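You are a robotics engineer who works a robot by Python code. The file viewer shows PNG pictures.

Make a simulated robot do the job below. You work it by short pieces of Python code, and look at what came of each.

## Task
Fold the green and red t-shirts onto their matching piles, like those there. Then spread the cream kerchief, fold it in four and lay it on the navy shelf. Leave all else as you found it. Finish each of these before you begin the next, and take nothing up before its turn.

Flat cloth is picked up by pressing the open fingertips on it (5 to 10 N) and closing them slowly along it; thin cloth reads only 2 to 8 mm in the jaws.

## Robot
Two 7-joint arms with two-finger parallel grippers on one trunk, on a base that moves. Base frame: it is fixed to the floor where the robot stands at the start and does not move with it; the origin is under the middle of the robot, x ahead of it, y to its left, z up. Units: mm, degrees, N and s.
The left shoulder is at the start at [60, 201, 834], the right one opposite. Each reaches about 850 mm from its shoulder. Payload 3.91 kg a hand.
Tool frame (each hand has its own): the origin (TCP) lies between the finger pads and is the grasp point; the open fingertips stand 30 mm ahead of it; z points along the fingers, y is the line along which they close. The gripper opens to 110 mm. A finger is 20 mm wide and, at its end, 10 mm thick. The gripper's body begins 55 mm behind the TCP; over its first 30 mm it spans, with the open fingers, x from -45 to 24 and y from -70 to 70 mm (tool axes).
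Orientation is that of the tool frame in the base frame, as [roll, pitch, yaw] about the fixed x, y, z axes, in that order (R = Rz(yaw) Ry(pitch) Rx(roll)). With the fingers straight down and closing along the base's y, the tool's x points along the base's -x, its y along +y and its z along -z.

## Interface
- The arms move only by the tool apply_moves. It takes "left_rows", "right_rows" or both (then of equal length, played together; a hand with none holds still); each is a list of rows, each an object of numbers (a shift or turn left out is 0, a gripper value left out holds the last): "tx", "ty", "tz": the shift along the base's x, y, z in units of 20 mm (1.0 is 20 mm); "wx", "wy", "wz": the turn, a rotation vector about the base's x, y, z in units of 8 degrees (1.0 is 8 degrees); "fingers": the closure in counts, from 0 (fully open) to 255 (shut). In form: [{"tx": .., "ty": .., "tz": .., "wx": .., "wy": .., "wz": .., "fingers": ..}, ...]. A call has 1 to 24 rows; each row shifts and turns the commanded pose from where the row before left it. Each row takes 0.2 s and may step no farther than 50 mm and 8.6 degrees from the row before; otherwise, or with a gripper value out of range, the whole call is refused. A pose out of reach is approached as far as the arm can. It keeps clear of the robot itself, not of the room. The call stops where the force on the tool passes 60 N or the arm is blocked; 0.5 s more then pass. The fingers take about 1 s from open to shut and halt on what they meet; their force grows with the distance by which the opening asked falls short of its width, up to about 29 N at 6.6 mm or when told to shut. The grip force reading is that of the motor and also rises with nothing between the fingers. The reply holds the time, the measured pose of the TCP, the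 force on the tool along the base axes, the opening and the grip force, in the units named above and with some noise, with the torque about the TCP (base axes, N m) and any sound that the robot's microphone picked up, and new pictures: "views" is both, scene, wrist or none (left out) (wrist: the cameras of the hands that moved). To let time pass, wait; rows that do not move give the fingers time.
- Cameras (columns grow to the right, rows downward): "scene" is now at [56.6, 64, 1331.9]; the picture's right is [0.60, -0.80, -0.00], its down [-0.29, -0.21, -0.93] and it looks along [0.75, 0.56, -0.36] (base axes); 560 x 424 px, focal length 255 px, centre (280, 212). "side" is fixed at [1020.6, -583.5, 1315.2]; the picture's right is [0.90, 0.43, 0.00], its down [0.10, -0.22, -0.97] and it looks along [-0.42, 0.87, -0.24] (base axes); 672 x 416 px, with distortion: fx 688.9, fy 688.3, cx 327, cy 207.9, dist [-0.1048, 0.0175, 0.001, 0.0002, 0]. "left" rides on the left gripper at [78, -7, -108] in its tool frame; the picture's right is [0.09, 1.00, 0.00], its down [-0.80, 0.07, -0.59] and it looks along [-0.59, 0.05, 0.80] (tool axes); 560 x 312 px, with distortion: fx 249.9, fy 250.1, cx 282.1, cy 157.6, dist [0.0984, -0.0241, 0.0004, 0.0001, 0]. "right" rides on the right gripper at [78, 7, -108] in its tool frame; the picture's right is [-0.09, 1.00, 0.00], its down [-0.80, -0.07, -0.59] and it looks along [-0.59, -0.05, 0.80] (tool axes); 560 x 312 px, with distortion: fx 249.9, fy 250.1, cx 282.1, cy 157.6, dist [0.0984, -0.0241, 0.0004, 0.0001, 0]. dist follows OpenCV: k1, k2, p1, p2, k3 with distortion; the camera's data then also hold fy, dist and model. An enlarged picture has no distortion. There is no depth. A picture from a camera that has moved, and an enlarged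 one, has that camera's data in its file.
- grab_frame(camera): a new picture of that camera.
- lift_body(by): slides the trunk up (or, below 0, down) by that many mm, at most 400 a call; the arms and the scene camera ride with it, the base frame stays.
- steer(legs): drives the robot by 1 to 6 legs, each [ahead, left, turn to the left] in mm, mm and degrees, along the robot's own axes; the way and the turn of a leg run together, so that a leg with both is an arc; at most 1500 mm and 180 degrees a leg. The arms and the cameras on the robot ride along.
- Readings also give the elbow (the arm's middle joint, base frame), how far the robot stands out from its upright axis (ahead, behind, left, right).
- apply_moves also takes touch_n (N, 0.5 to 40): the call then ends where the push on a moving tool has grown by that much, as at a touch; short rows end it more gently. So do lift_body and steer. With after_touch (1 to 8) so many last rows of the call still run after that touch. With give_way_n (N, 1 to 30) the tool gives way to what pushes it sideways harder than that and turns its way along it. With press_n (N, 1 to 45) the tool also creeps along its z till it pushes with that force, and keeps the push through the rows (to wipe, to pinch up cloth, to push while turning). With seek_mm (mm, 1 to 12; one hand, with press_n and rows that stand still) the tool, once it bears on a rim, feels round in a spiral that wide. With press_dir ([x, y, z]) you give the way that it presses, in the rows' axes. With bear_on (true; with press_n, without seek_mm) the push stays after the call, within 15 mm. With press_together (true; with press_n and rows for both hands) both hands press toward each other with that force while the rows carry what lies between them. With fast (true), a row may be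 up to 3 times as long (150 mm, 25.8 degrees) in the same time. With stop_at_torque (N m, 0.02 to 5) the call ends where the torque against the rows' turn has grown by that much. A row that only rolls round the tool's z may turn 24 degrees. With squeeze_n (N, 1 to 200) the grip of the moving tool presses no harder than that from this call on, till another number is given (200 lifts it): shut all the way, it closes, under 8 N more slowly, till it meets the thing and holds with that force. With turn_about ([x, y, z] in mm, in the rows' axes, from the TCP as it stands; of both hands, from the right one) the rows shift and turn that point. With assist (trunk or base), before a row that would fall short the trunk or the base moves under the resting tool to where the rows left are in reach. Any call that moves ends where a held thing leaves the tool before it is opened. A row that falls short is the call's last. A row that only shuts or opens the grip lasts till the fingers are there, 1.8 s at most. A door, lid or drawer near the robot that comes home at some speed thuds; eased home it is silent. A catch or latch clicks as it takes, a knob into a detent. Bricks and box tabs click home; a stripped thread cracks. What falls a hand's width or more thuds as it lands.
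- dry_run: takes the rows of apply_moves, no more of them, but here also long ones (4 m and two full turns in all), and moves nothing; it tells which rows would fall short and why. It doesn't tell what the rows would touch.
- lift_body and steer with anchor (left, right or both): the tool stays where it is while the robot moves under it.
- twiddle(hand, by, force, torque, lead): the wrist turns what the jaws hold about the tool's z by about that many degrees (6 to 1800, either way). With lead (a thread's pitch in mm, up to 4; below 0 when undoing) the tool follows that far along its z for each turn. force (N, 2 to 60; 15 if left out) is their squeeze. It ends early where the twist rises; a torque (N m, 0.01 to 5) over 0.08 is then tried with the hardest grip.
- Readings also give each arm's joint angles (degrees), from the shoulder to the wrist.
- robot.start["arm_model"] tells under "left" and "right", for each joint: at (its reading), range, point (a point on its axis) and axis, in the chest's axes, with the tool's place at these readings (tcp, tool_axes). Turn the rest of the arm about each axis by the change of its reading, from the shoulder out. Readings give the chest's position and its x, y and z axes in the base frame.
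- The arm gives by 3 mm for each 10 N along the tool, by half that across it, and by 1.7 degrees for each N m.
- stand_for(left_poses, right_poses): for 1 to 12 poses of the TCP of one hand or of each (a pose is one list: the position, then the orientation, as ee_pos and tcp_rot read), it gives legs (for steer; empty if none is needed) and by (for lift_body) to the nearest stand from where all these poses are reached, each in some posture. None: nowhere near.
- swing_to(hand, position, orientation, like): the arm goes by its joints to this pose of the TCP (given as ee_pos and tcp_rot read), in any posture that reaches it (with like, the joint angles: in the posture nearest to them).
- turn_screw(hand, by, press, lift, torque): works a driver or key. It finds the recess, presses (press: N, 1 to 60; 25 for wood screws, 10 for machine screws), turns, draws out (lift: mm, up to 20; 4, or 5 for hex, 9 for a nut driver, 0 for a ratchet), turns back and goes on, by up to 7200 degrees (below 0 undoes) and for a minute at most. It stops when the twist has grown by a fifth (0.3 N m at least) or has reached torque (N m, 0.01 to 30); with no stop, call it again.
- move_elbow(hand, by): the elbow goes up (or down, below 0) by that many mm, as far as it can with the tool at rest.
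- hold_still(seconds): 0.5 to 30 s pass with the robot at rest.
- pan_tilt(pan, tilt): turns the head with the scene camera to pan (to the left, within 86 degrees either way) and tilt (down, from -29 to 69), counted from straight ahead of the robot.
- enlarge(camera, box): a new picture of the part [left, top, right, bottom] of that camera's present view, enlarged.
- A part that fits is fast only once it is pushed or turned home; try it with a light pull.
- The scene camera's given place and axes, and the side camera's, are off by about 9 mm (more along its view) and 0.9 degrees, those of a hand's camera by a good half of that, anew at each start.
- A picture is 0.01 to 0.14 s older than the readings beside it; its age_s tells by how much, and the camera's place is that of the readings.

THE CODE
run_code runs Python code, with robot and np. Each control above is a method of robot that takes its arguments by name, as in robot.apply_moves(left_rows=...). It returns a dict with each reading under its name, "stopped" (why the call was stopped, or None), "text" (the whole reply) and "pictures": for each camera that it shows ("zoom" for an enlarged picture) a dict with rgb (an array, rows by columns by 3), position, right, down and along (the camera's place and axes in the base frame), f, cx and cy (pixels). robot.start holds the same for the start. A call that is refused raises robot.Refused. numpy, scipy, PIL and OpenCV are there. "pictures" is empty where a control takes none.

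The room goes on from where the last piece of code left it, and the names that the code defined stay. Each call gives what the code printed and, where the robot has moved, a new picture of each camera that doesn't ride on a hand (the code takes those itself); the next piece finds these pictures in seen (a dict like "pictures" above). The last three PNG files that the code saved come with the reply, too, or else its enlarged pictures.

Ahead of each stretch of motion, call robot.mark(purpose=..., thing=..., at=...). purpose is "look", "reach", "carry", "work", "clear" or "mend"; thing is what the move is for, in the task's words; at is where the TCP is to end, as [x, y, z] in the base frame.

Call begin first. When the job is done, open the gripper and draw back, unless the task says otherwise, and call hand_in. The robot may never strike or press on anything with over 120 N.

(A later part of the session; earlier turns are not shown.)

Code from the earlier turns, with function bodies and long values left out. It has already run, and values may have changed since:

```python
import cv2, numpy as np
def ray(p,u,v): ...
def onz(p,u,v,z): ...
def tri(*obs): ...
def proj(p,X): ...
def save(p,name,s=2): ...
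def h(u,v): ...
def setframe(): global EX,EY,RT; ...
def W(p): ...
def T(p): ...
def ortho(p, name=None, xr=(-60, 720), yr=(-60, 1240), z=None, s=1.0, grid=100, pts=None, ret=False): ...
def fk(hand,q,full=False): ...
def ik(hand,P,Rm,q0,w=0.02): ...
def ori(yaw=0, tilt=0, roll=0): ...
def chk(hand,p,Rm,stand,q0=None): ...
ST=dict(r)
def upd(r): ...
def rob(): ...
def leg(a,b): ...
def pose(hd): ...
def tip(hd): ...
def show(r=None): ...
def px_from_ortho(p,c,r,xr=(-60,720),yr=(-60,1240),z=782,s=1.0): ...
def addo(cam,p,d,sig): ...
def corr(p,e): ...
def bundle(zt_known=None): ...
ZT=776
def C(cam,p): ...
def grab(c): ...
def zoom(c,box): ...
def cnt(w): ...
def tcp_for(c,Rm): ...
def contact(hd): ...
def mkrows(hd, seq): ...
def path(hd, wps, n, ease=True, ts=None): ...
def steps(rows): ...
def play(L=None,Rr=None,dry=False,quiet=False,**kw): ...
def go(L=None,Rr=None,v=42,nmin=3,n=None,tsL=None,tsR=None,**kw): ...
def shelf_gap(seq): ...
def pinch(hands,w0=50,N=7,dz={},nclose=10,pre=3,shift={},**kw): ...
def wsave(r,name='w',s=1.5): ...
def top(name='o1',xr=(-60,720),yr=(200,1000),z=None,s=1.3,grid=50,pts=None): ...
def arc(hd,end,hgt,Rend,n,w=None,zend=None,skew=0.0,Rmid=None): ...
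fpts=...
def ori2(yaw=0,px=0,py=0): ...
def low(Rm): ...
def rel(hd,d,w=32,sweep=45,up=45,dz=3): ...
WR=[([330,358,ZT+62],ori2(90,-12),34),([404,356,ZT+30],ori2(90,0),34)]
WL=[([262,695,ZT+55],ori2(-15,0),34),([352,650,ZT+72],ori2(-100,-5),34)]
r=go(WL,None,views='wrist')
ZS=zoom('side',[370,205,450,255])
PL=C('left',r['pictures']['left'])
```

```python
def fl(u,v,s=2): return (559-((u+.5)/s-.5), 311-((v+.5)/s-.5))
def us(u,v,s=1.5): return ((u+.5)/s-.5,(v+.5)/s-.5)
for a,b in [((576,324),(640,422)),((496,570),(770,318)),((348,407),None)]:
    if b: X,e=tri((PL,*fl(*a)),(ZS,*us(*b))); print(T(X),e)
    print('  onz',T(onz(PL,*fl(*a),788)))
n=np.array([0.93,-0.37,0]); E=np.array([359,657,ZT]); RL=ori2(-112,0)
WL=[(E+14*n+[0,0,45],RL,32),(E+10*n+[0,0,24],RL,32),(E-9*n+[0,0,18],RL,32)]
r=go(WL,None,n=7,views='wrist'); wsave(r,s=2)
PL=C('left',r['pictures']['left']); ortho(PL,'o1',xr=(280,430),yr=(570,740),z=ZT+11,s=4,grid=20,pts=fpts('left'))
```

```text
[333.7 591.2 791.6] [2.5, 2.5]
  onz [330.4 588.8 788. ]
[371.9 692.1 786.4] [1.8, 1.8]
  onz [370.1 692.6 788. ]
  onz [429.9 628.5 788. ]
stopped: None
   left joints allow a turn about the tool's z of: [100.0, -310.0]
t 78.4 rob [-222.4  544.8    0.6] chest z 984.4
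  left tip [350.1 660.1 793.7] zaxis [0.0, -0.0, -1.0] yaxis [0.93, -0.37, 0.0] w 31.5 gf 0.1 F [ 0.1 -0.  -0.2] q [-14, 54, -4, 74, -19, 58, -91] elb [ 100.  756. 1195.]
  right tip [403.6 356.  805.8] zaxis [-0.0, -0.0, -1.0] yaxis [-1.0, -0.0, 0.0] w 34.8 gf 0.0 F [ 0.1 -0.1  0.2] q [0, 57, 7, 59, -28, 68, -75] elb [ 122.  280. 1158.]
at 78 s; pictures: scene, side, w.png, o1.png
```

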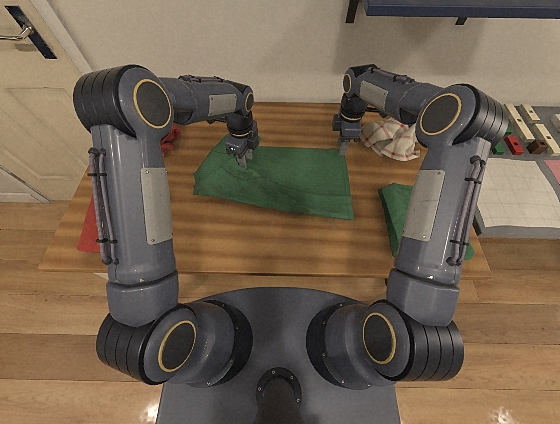

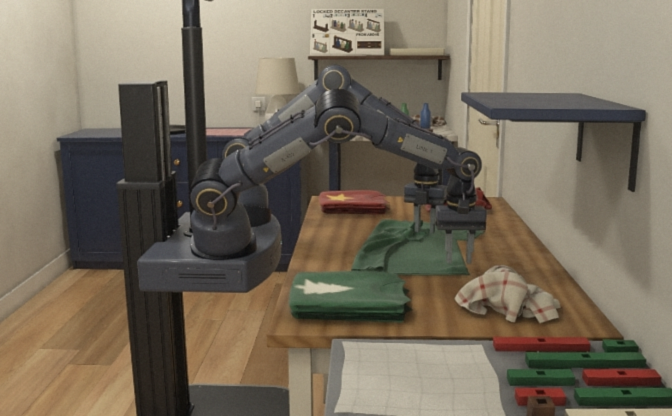

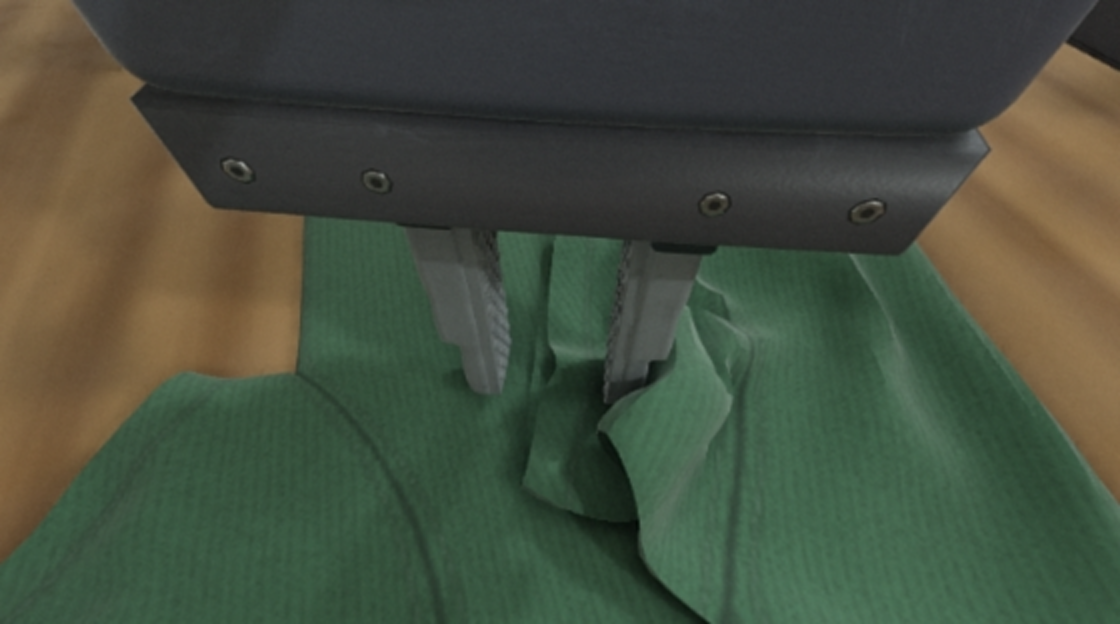

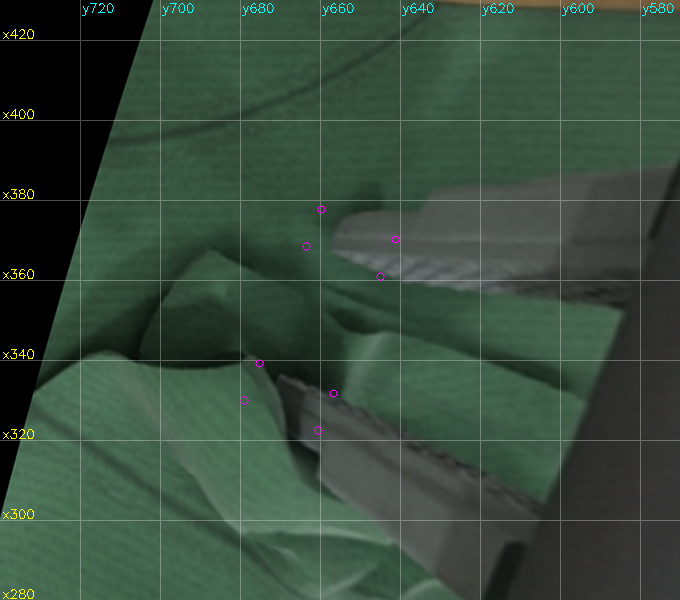

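```python
def pinch1(spec,w0=34,N=7,nclose=7,pre=3,**kw):
    # spec: hand -> (shift before closing (dx,dy,dz), shift while closing (dx,dy))
    a={}
    for hd,(s0,s1) in spec.items():
        w=w0[hd] if isinstance(w0,dict) else w0
        d=RT@np.array(s0,float)/20/pre; e=RT@np.r_[s1,0.]/20/nclose
        rows=[dict(tx=float(d[0]),ty=float(d[1]),tz=float(d[2]),fingers=cnt(w)) for i in range(pre)]+[dict(fingers=cnt(w))]*2
        rows+=[dict(fingers=cnt(w*(1-1/nclose)))]+[dict(tx=float(e[0]),ty=float(e[1]),fingers=cnt(max(0,w*(1-(i+2)/nclose)))) for i in range(nclose)]+[dict(fingers=255)]
        a[hd+'_rows']=rows
    r=upd(robot.apply_moves(**a,press_n=N,press_dir=[0,0,-1],views='wrist',**kw)); show(r)
    return r
r=pinch1({'left':((-5.5,2.2,-6),(-13*.93,13*.37))},w0=32,N=4); wsave(r,s=2)
save(zoom('side',[370,205,450,255]),'z',1.5)
```

```text
stopped: None
   left joints allow a turn about the tool's z of: [100.0, -310.0]
t 81.6 rob [-222.4  544.8    0.6] chest z 984.4
  left tip [333.6 667.3 784.2] zaxis [-0.0, -0.0, -1.0] yaxis [0.93, -0.37, -0.0] w 3.4 gf 7.5 F [ 1.2 -1.1  4.2] q [-13, 52, -5, 79, -20, 55, -90] elb [  95.  764. 1201.]
  right tip [403.6 355.8 805.7] zaxis [-0.0, -0.0, -1.0] yaxis [-1.0, -0.0, 0.0] w 34.8 gf 0.0 F [0.4 0.1 0. ] q [0, 57, 7, 59, -28, 68, -75] elb [ 122.  280. 1158.]
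at 82 s; pictures: scene, side, w.png, z.png
```

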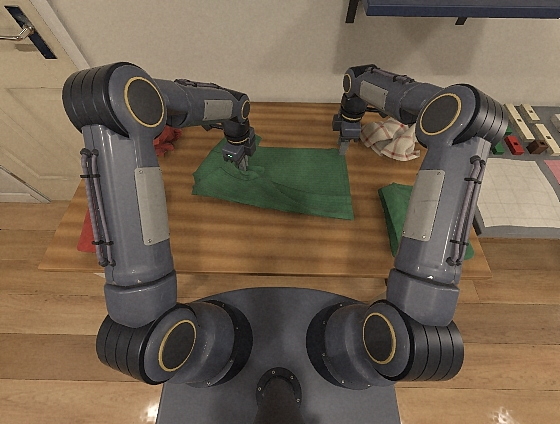

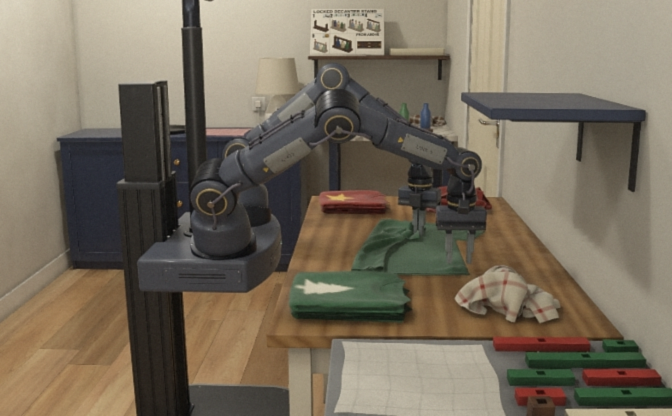

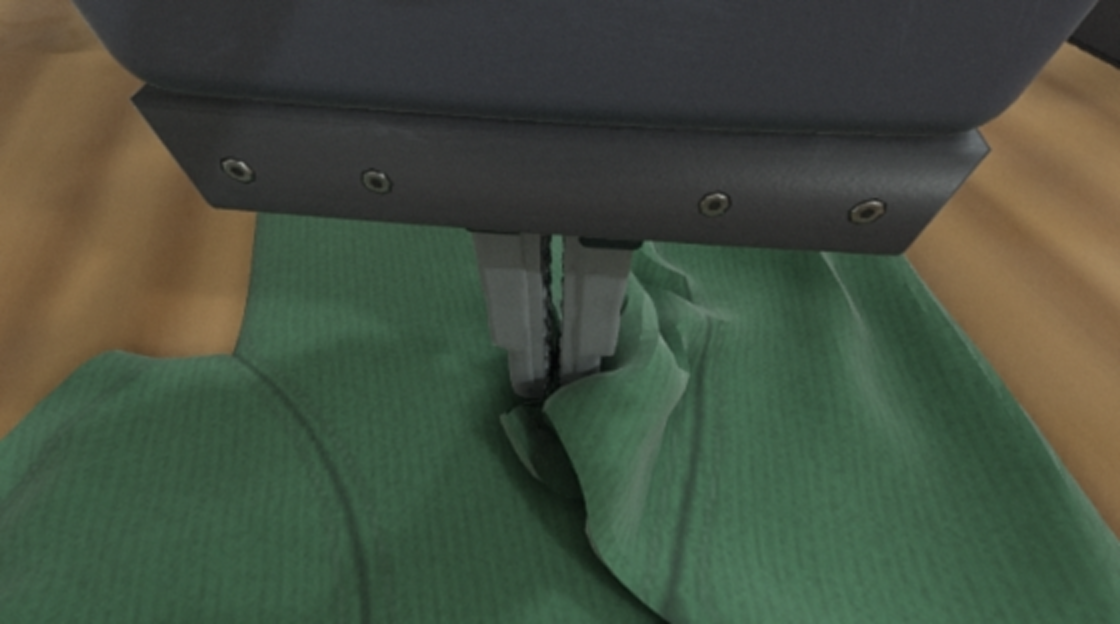

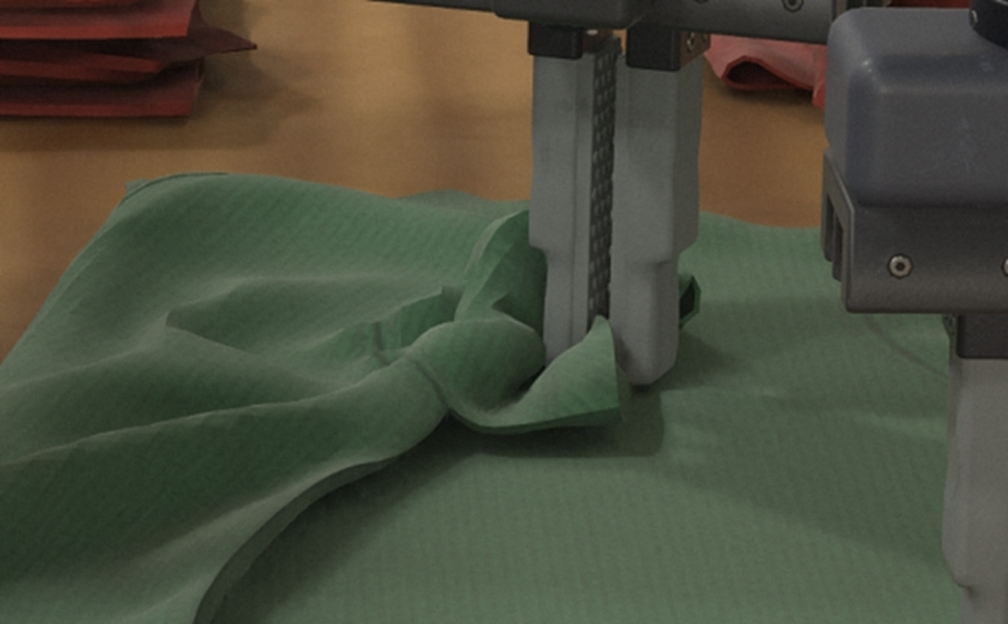

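```python
WL=[([328,670,ZT+60],ori2(-112,0),None),([240,682,ZT+138],ori2(-100,0),None),([130,686,ZT+122],ori2(-90,0),None),([48,686,ZT+62],ori2(-80,0),None)]
r=go(WL,None,v=30,views='wrist'); wsave(r,s=1.5); q=top(xr=(-60,600)); save(zoom('side',[300,180,480,300]),'z',1.5)
```

```text
stopped: None
   left joints allow a turn about the tool's z of: [140.0, -300.0]
t 85.6 rob [-222.4  544.8    0.6] chest z 984.4
  left tip [ 46.6 686.7 836.6] zaxis [0.0, 0.01, -1.0] yaxis [0.98, 0.17, 0.01] w 3.4 gf 6.7 F [ 0.1 -0.1 -0.1] q [-30, 12, -8, 138, -27, 41, -36] elb [-105.  827. 1307.]
  right tip [403.6 356.1 805.6] zaxis [-0.0, -0.0, -1.0] yaxis [-1.0, -0.0, 0.0] w 34.8 gf 0.1 F [ 0.1 -0.   0. ] q [0, 57, 7, 59, -28, 68, -75] elb [ 122.  281. 1157.]
at 86 s; pictures: scene, side, w.png, o1.png, z.png
```

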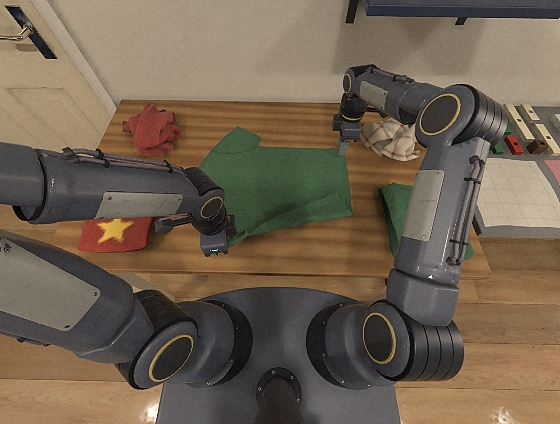

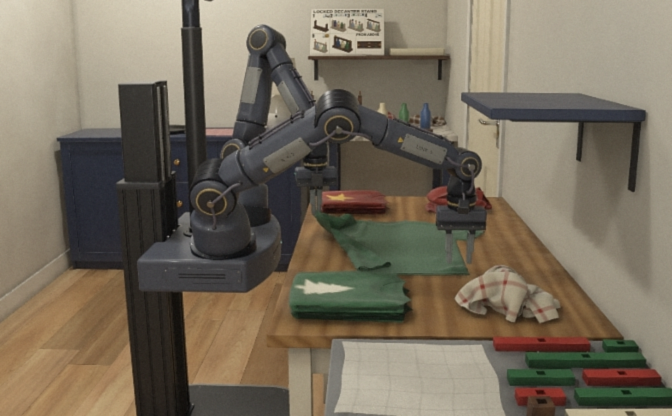

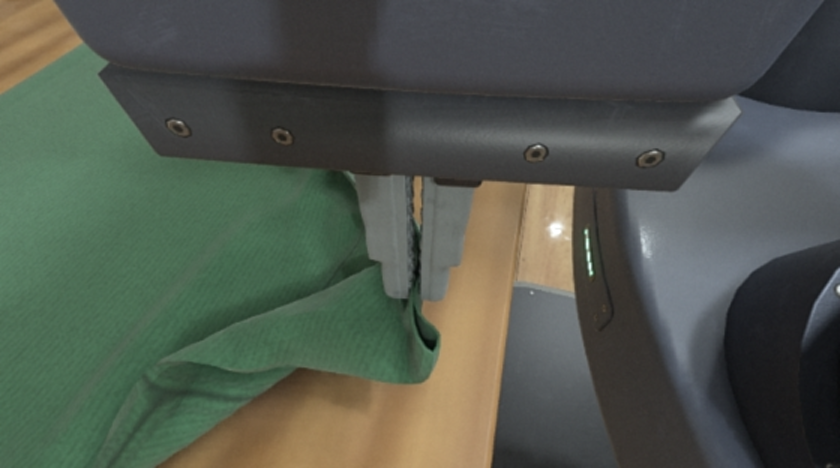

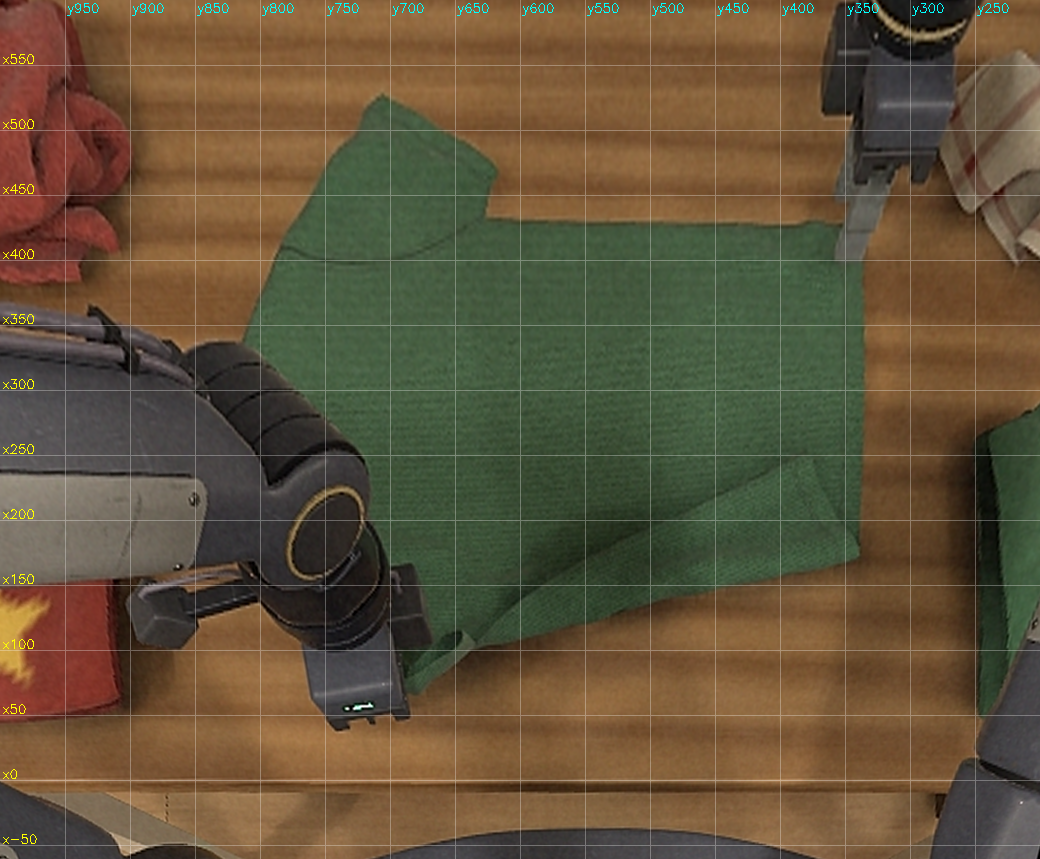

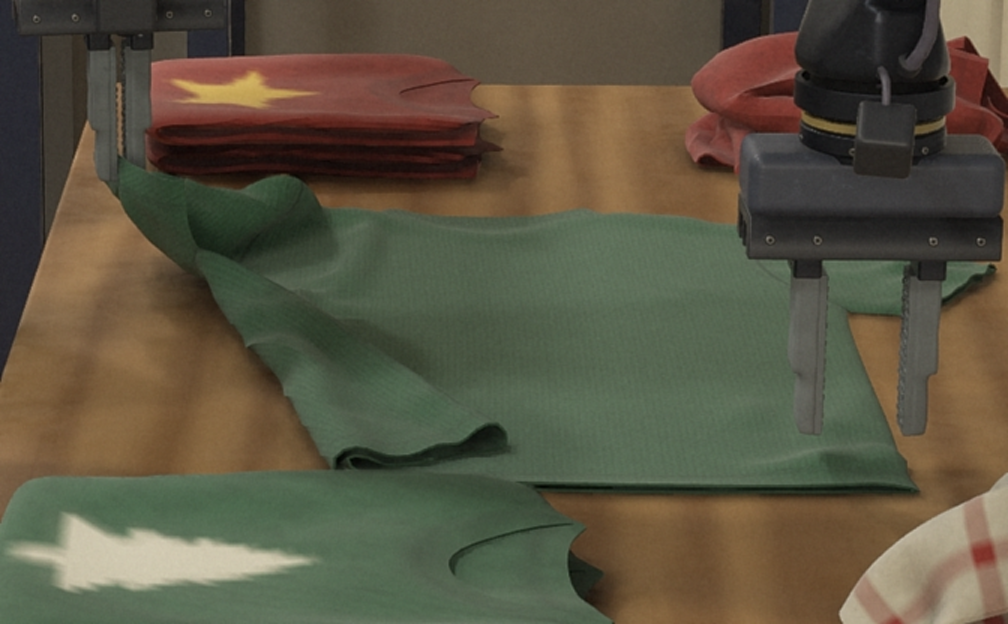

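```python
robot.mark(purpose='work', thing='green t-shirt, fold near side in', at=W([276,684,ZT+54]).tolist())
WL=[([98,686,ZT+100],ori2(-90,0),None),([165,686,ZT+117],ori2(-102,0),None),([232,685,ZT+88],ori2(-113,0),None),([274,684,ZT+26],ori2(-120,0),None)]
r=go(WL,None,v=28,views='wrist'); wsave(r,s=1.5); q=top(xr=(-60,600)); save(zoom('side',[300,180,480,300]),'z',1.5)
```

```text
stopped: None
   left joints allow a turn about the tool's z of: [100.0, -330.0]
t 89.1 rob [-222.4  544.8    0.6] chest z 984.2
  left tip [274.9 683.5 802.3] zaxis [-0.0, 0.0, -1.0] yaxis [0.87, -0.5, -0.01] w 3.4 gf 6.8 F [-0.4 -0.3  0.1] q [-13, 42, -4, 94, -22, 50, -95] elb [  56.  785. 1238.]
  right tip [403.7 356.  805.6] zaxis [-0.0, -0.0, -1.0] yaxis [-1.0, -0.0, 0.0] w 34.8 gf 0.1 F [0.2 0.  0.1] q [0, 57, 7, 59, -28, 68, -75] elb [ 122.  280. 1158.]
at 89 s; pictures: scene, side, w.png, o1.png, z.png
```

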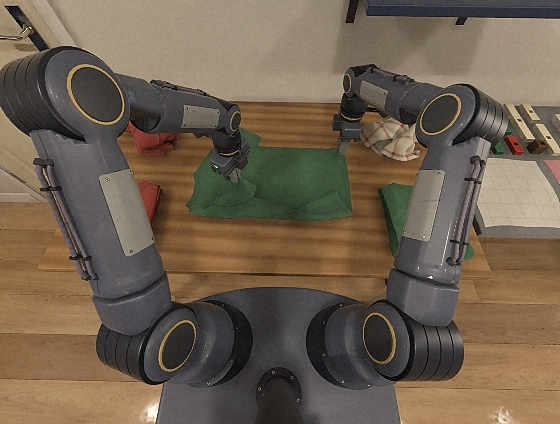

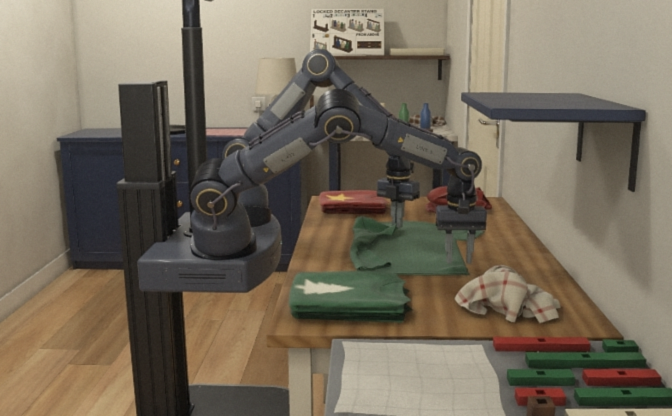

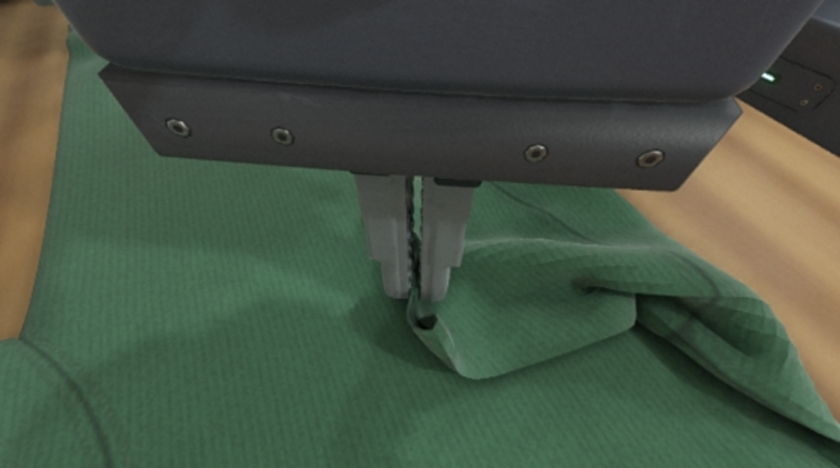

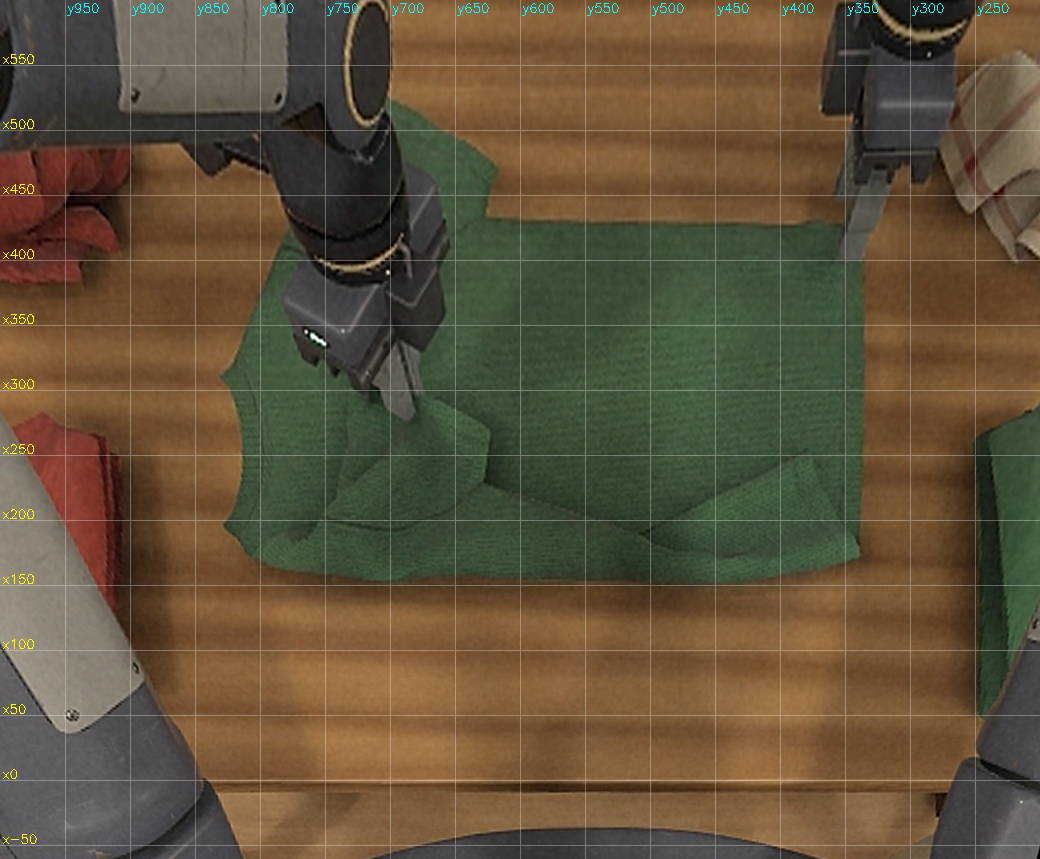

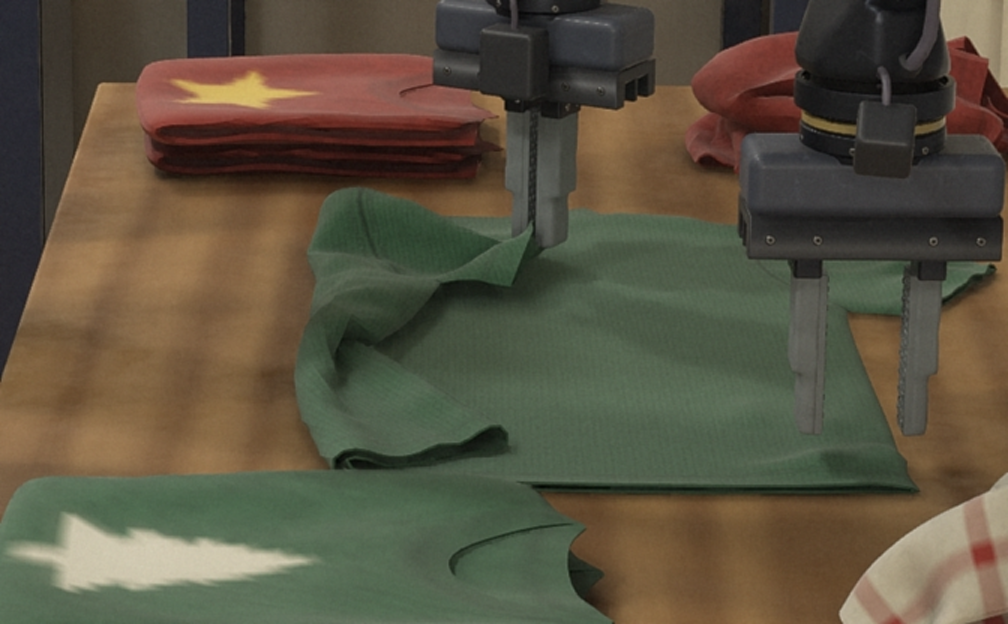

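```python
robot.mark(purpose='mend', thing='green t-shirt, near hem corner', at=W([234,386,ZT+40]).tolist())
RR=ori2(115,0)
r=go(None,[([262,382,ZT+48],ori2(110,0),34),([235,386,ZT+24],RR,34)],v=30,views='wrist'); wsave(r,s=1.5)
PR=C('right',r['pictures']['right']); ortho(PR,'o1',xr=(150,310),yr=(310,480),z=ZT+13,s=4,grid=20,pts=fpts('right'))
```

```text
stopped: None
   right joints allow a turn about the tool's z of: [330.0, -110.0]
t 91.4 rob [-222.4  544.8    0.6] chest z 984.2
  left tip [274.6 683.6 802.6] zaxis [-0.0, 0.0, -1.0] yaxis [0.87, -0.5, -0.01] w 3.4 gf 6.8 F [-0.2 -0.3 -0.3] q [-13, 42, -4, 94, -22, 50, -95] elb [  56.  785. 1238.]
  right tip [234.2 386.  800. ] zaxis [0.0, 0.0, -1.0] yaxis [-0.91, -0.42, -0.0] w 34.8 gf 0.0 F [ 0.3 -0.  -0.1] q [0, 36, 10, 104, -35, 49, -80] elb [  39.  251. 1241.]
at 91 s; pictures: scene, side, w.png, o1.png
```

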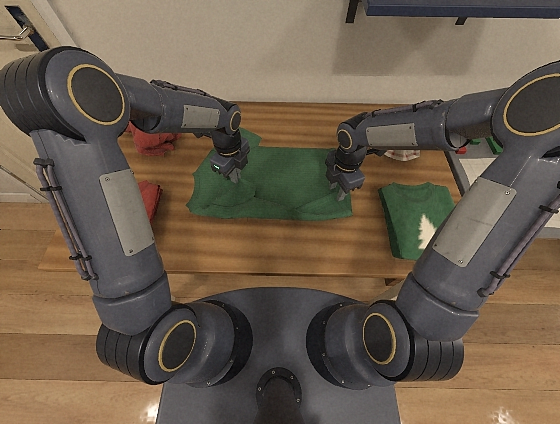

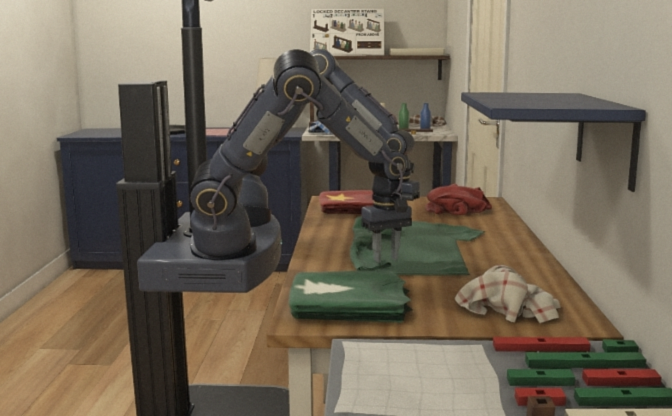

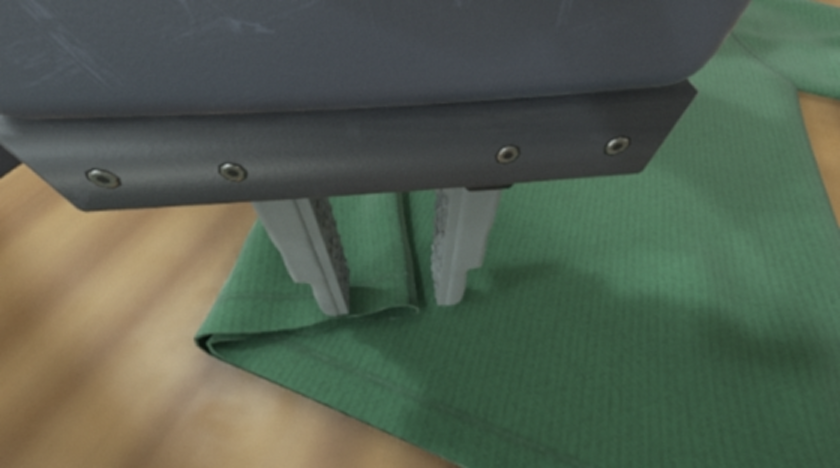

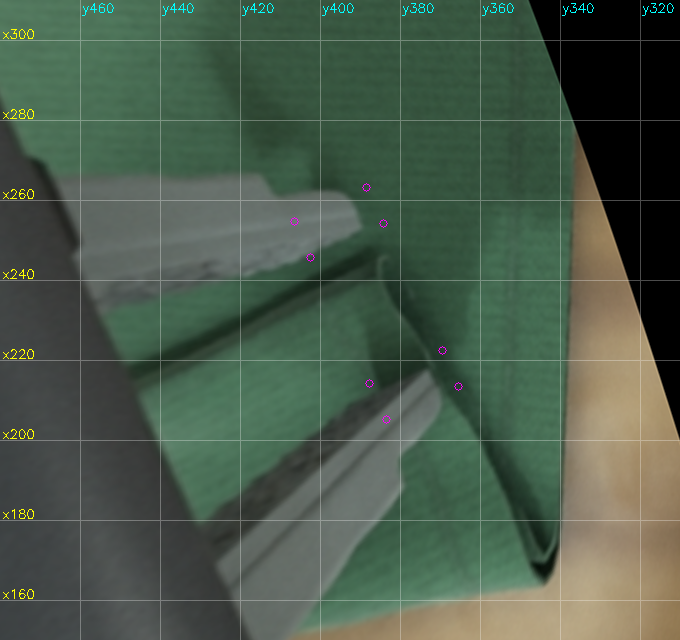

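```python
r=pinch1({'right':((-4,9,-11),(-12,-5.6))},w0=34,N=4); wsave(r)
if 2<ST['right_width']<8:
    c=tip('right')
    WR=[(c+[0,-5,14],ori2(110,0),None),([211,356,ZT+20],ori2(92,0),None)]
    WL=[([279,682,ZT+26],ori2(-120,0),None),([286,678,ZT+22],ori2(-120,0),None)]
    r=go(WL,WR,n=6,views='wrist'); wsave(r,s=1.5); q=top(xr=(-60,600)); save(zoom('side',[300,180,480,300]),'z',1.5)
```

```text
stopped: None
   right joints allow a turn about the tool's z of: [330.0, -110.0]
t 94.8 rob [-222.4  544.8    0.6] chest z 984.2
  left tip [274.6 683.8 802.6] zaxis [-0.0, 0.0, -1.0] yaxis [0.87, -0.5, -0.01] w 3.4 gf 6.3 F [-0.1 -0.3 -0.1] q [-13, 42, -4, 94, -22, 50, -95] elb [  56.  785. 1238.]
  right tip [219.3 391.  784.4] zaxis [0.01, 0.0, -1.0] yaxis [-0.91, -0.42, -0.01] w 4.4 gf 29.3 F [1.2 0.5 3.9] q [-1, 37, 9, 108, -37, 45, -77] elb [  40.  255. 1241.]
stopped: None
   left joints allow a turn about the tool's z of: [100.0, -330.0] | right joints allow a turn about the tool's z of: [310.0, -130.0]
t 96.7 rob [-222.4  544.8    0.6] chest z 984.2
  left tip [286.1 678.4 797.2] zaxis [0.0, -0.01, -1.0] yaxis [0.87, -0.5, 0.01] w 3.4 gf 6.8 F [-0.4 -0.1 -0.1] q [-13, 44, -4, 91, -22, 50, -95] elb [  64.  782. 1231.]
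  right tip [210.3 354.7 794.2] zaxis [-0.01, 0.0, -1.0] yaxis [-1.0, -0.04, 0.01] w 4.4 gf 28.9 F [0.2 0.2 0. ] q [0, 32, 4, 110, -33, 44, -63] elb [  20.  247. 1253.]
at 97 s; pictures: scene, side, w.png, o1.png, z.png
```

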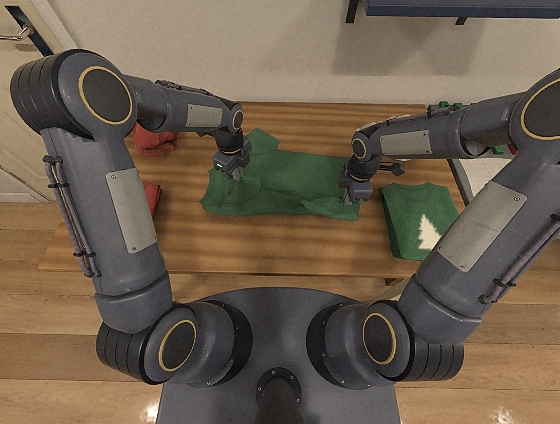

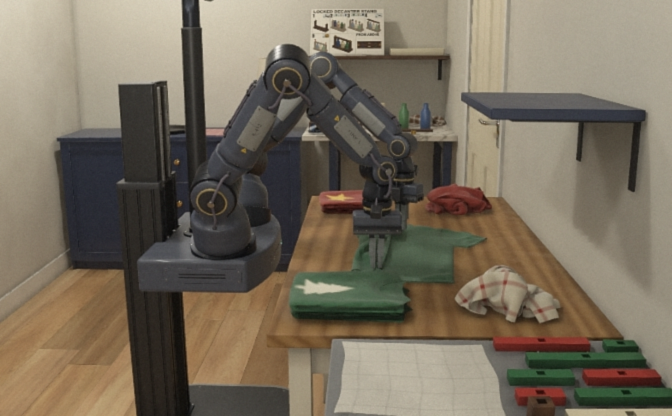

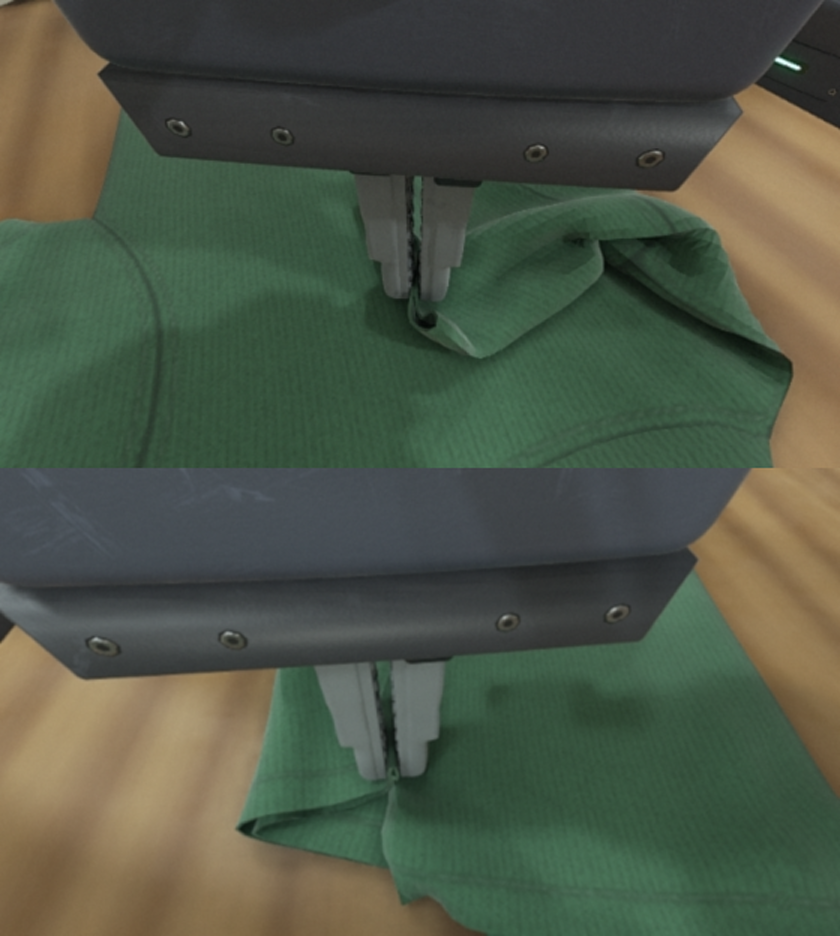

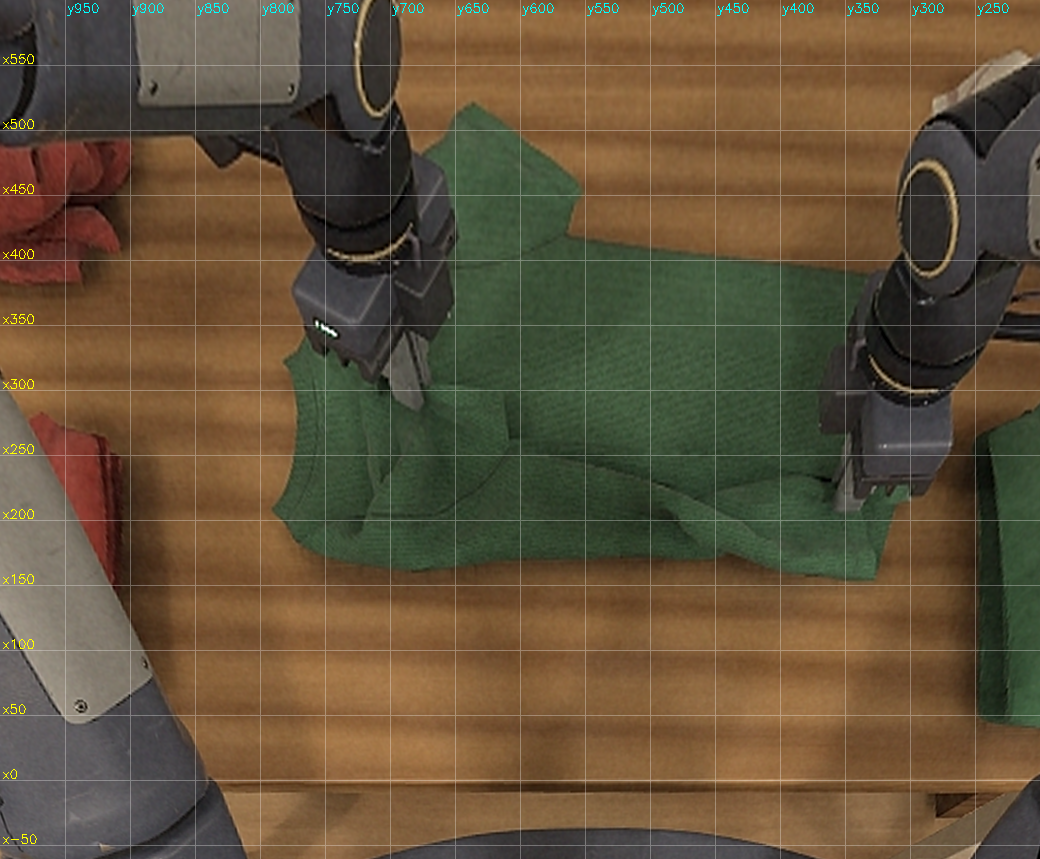

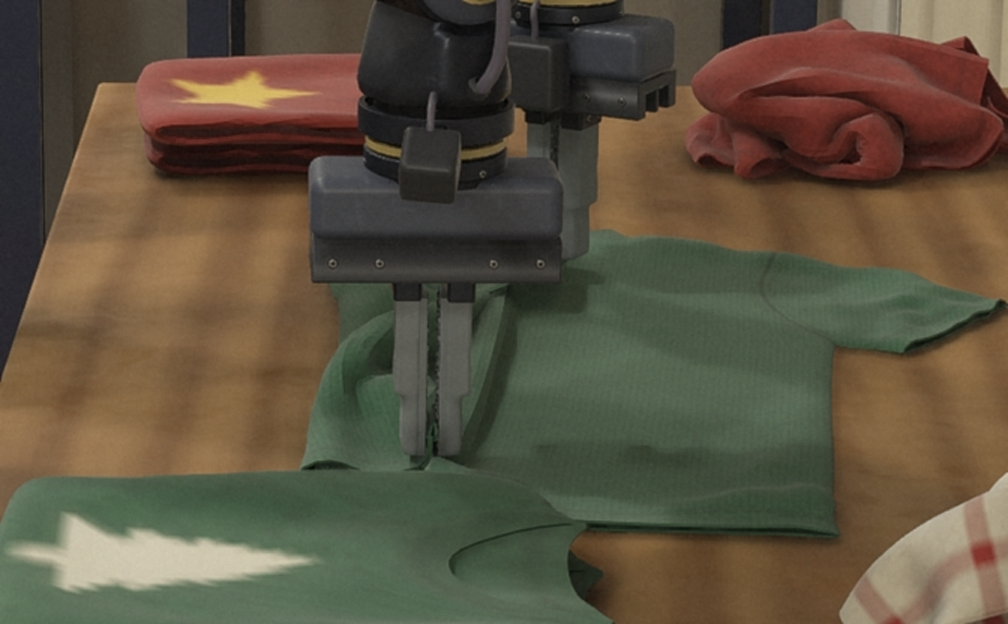

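```python
p,R=pose('right')
r=play(None,[(p+[1,0,0],R,15),(p+[3,0,2],R,28),(p+[5,0,6],R,36),(p+[5,0,12],R,36),(p+[5,0,14],R,36)],views='wrist'); wsave(r,s=2); save(zoom('side',[345,235,425,290]),'z',1.5); q=top(xr=(-60,600))
```

```text
stopped: None
   right joints allow a turn about the tool's z of: [310.0, -120.0]
t 102.9 rob [-222.4  544.8    0.6] chest z 984.2
  left tip [285.8 678.  797.5] zaxis [0.0, -0.01, -1.0] yaxis [0.87, -0.5, 0.01] w 3.4 gf 6.6 F [-0.5 -0.3 -0.1] q [-13, 44, -4, 91, -22, 50, -95] elb [  64.  782. 1231.]
  right tip [215.4 354.6 808.2] zaxis [-0.01, 0.0, -1.0] yaxis [-1.0, -0.04, 0.01] w 36.4 gf 0.0 F [ 0.1 -0.1 -0.1] q [0, 31, 5, 108, -31, 47, -64] elb [  14.  246. 1257.]
at 103 s; pictures: scene, side, w.png, z.png, o1.png
```

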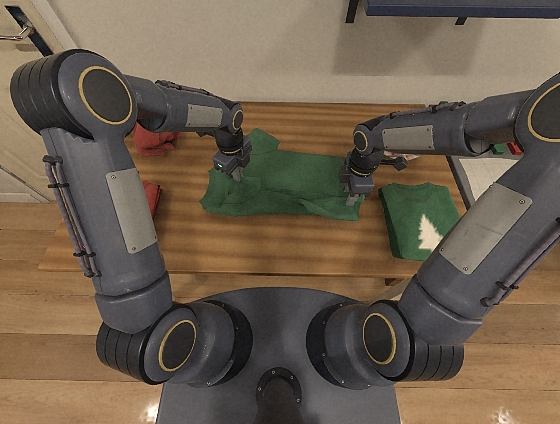

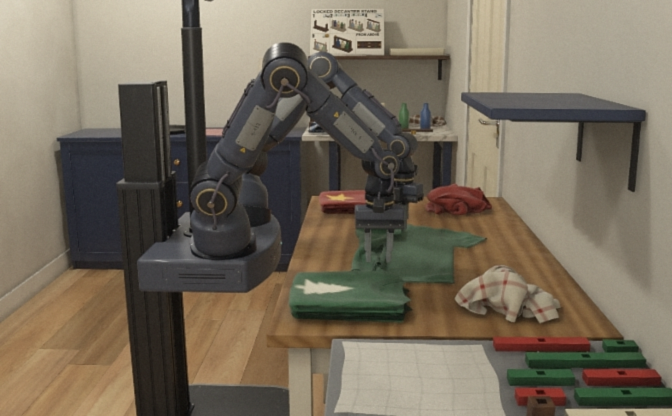

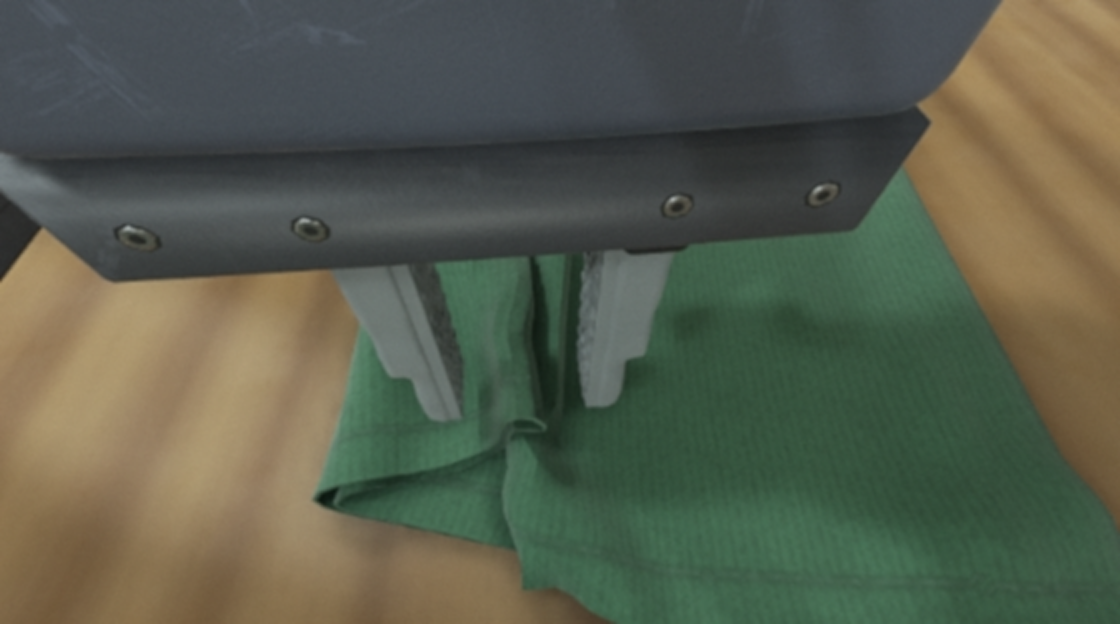

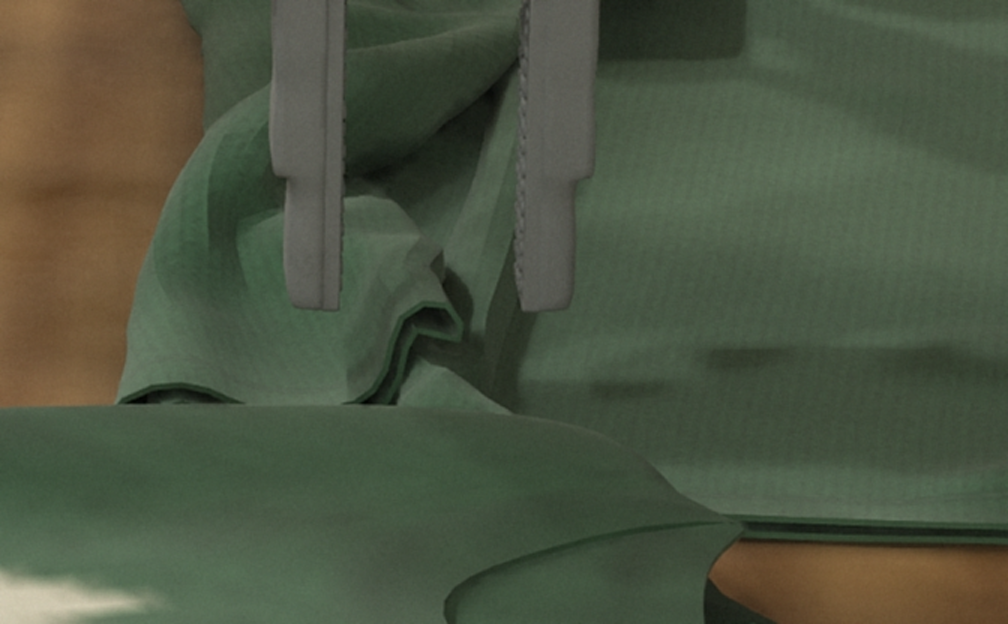

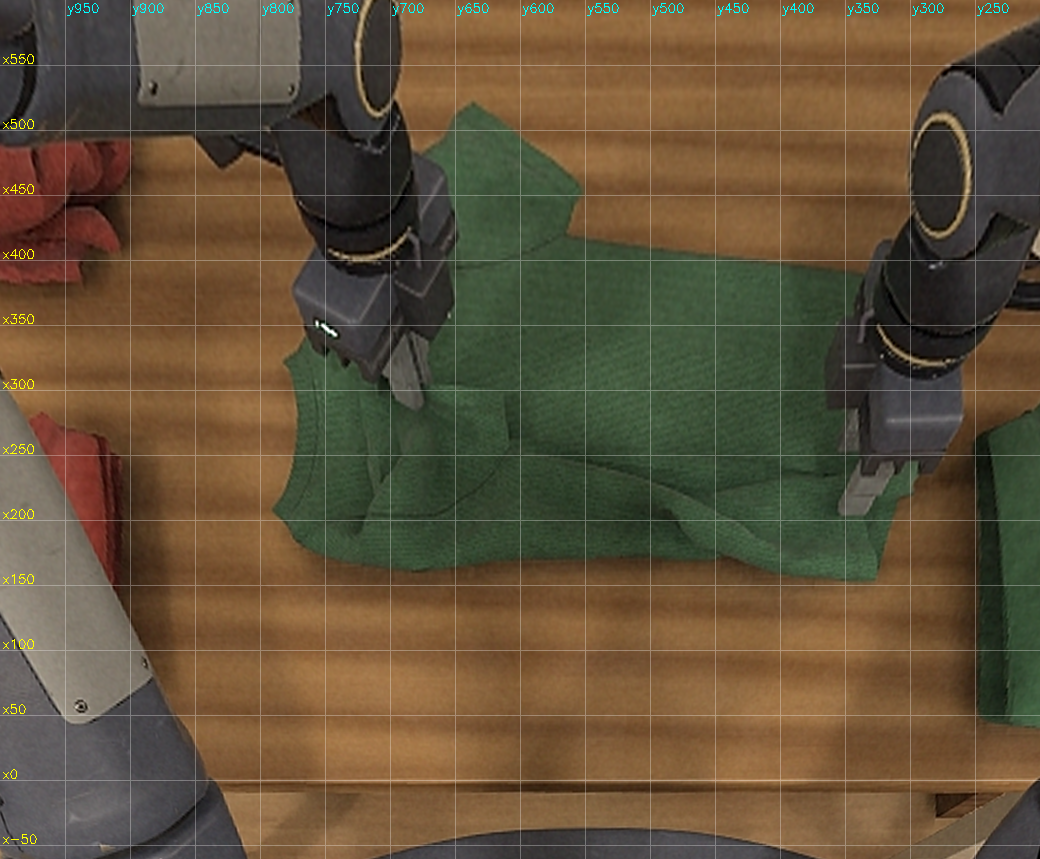

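```python
R=ori2(92,0); c=np.array([212,358,797.5])
seq=[(tcp_for([214,356,803],R),R,32),(tcp_for(c,R),R,26),(tcp_for(c,R),R,18),(tcp_for(c,R),R,10),(tcp_for(c,R),R,4),(tcp_for(c,R),R,0),(tcp_for(c,R),R,0),(tcp_for(c,R),R,0)]
seq+=[(tcp_for(c+[-5*k,-2*k,7*k],R),R,0) for k in(1,2,3)]
r=play(None,seq,views='wrist'); wsave(r,s=2); save(zoom('side',[335,225,425,290]),'z',1.5)
```

```text
stopped: None
   right joints allow a turn about the tool's z of: [320.0, -120.0]
t 111.5 rob [-222.4  544.8    0.6] chest z 984.2
  left tip [285.9 678.1 797.5] zaxis [0.0, -0.01, -1.0] yaxis [0.87, -0.5, 0.01] w 3.4 gf 6.4 F [-0.3 -0.5 -0.1] q [-13, 44, -4, 91, -22, 50, -95] elb [  64.  782. 1231.]
  right tip [196.3 352.3 818. ] zaxis [0.0, -0.0, -1.0] yaxis [-1.0, -0.03, -0.0] w 4.4 gf 29.2 F [ 0.3  0.3 -0.3] q [-1, 27, 5, 112, -32, 47, -63] elb [  -6.  244. 1268.]
at 112 s; pictures: scene, side, w.png, z.png
```

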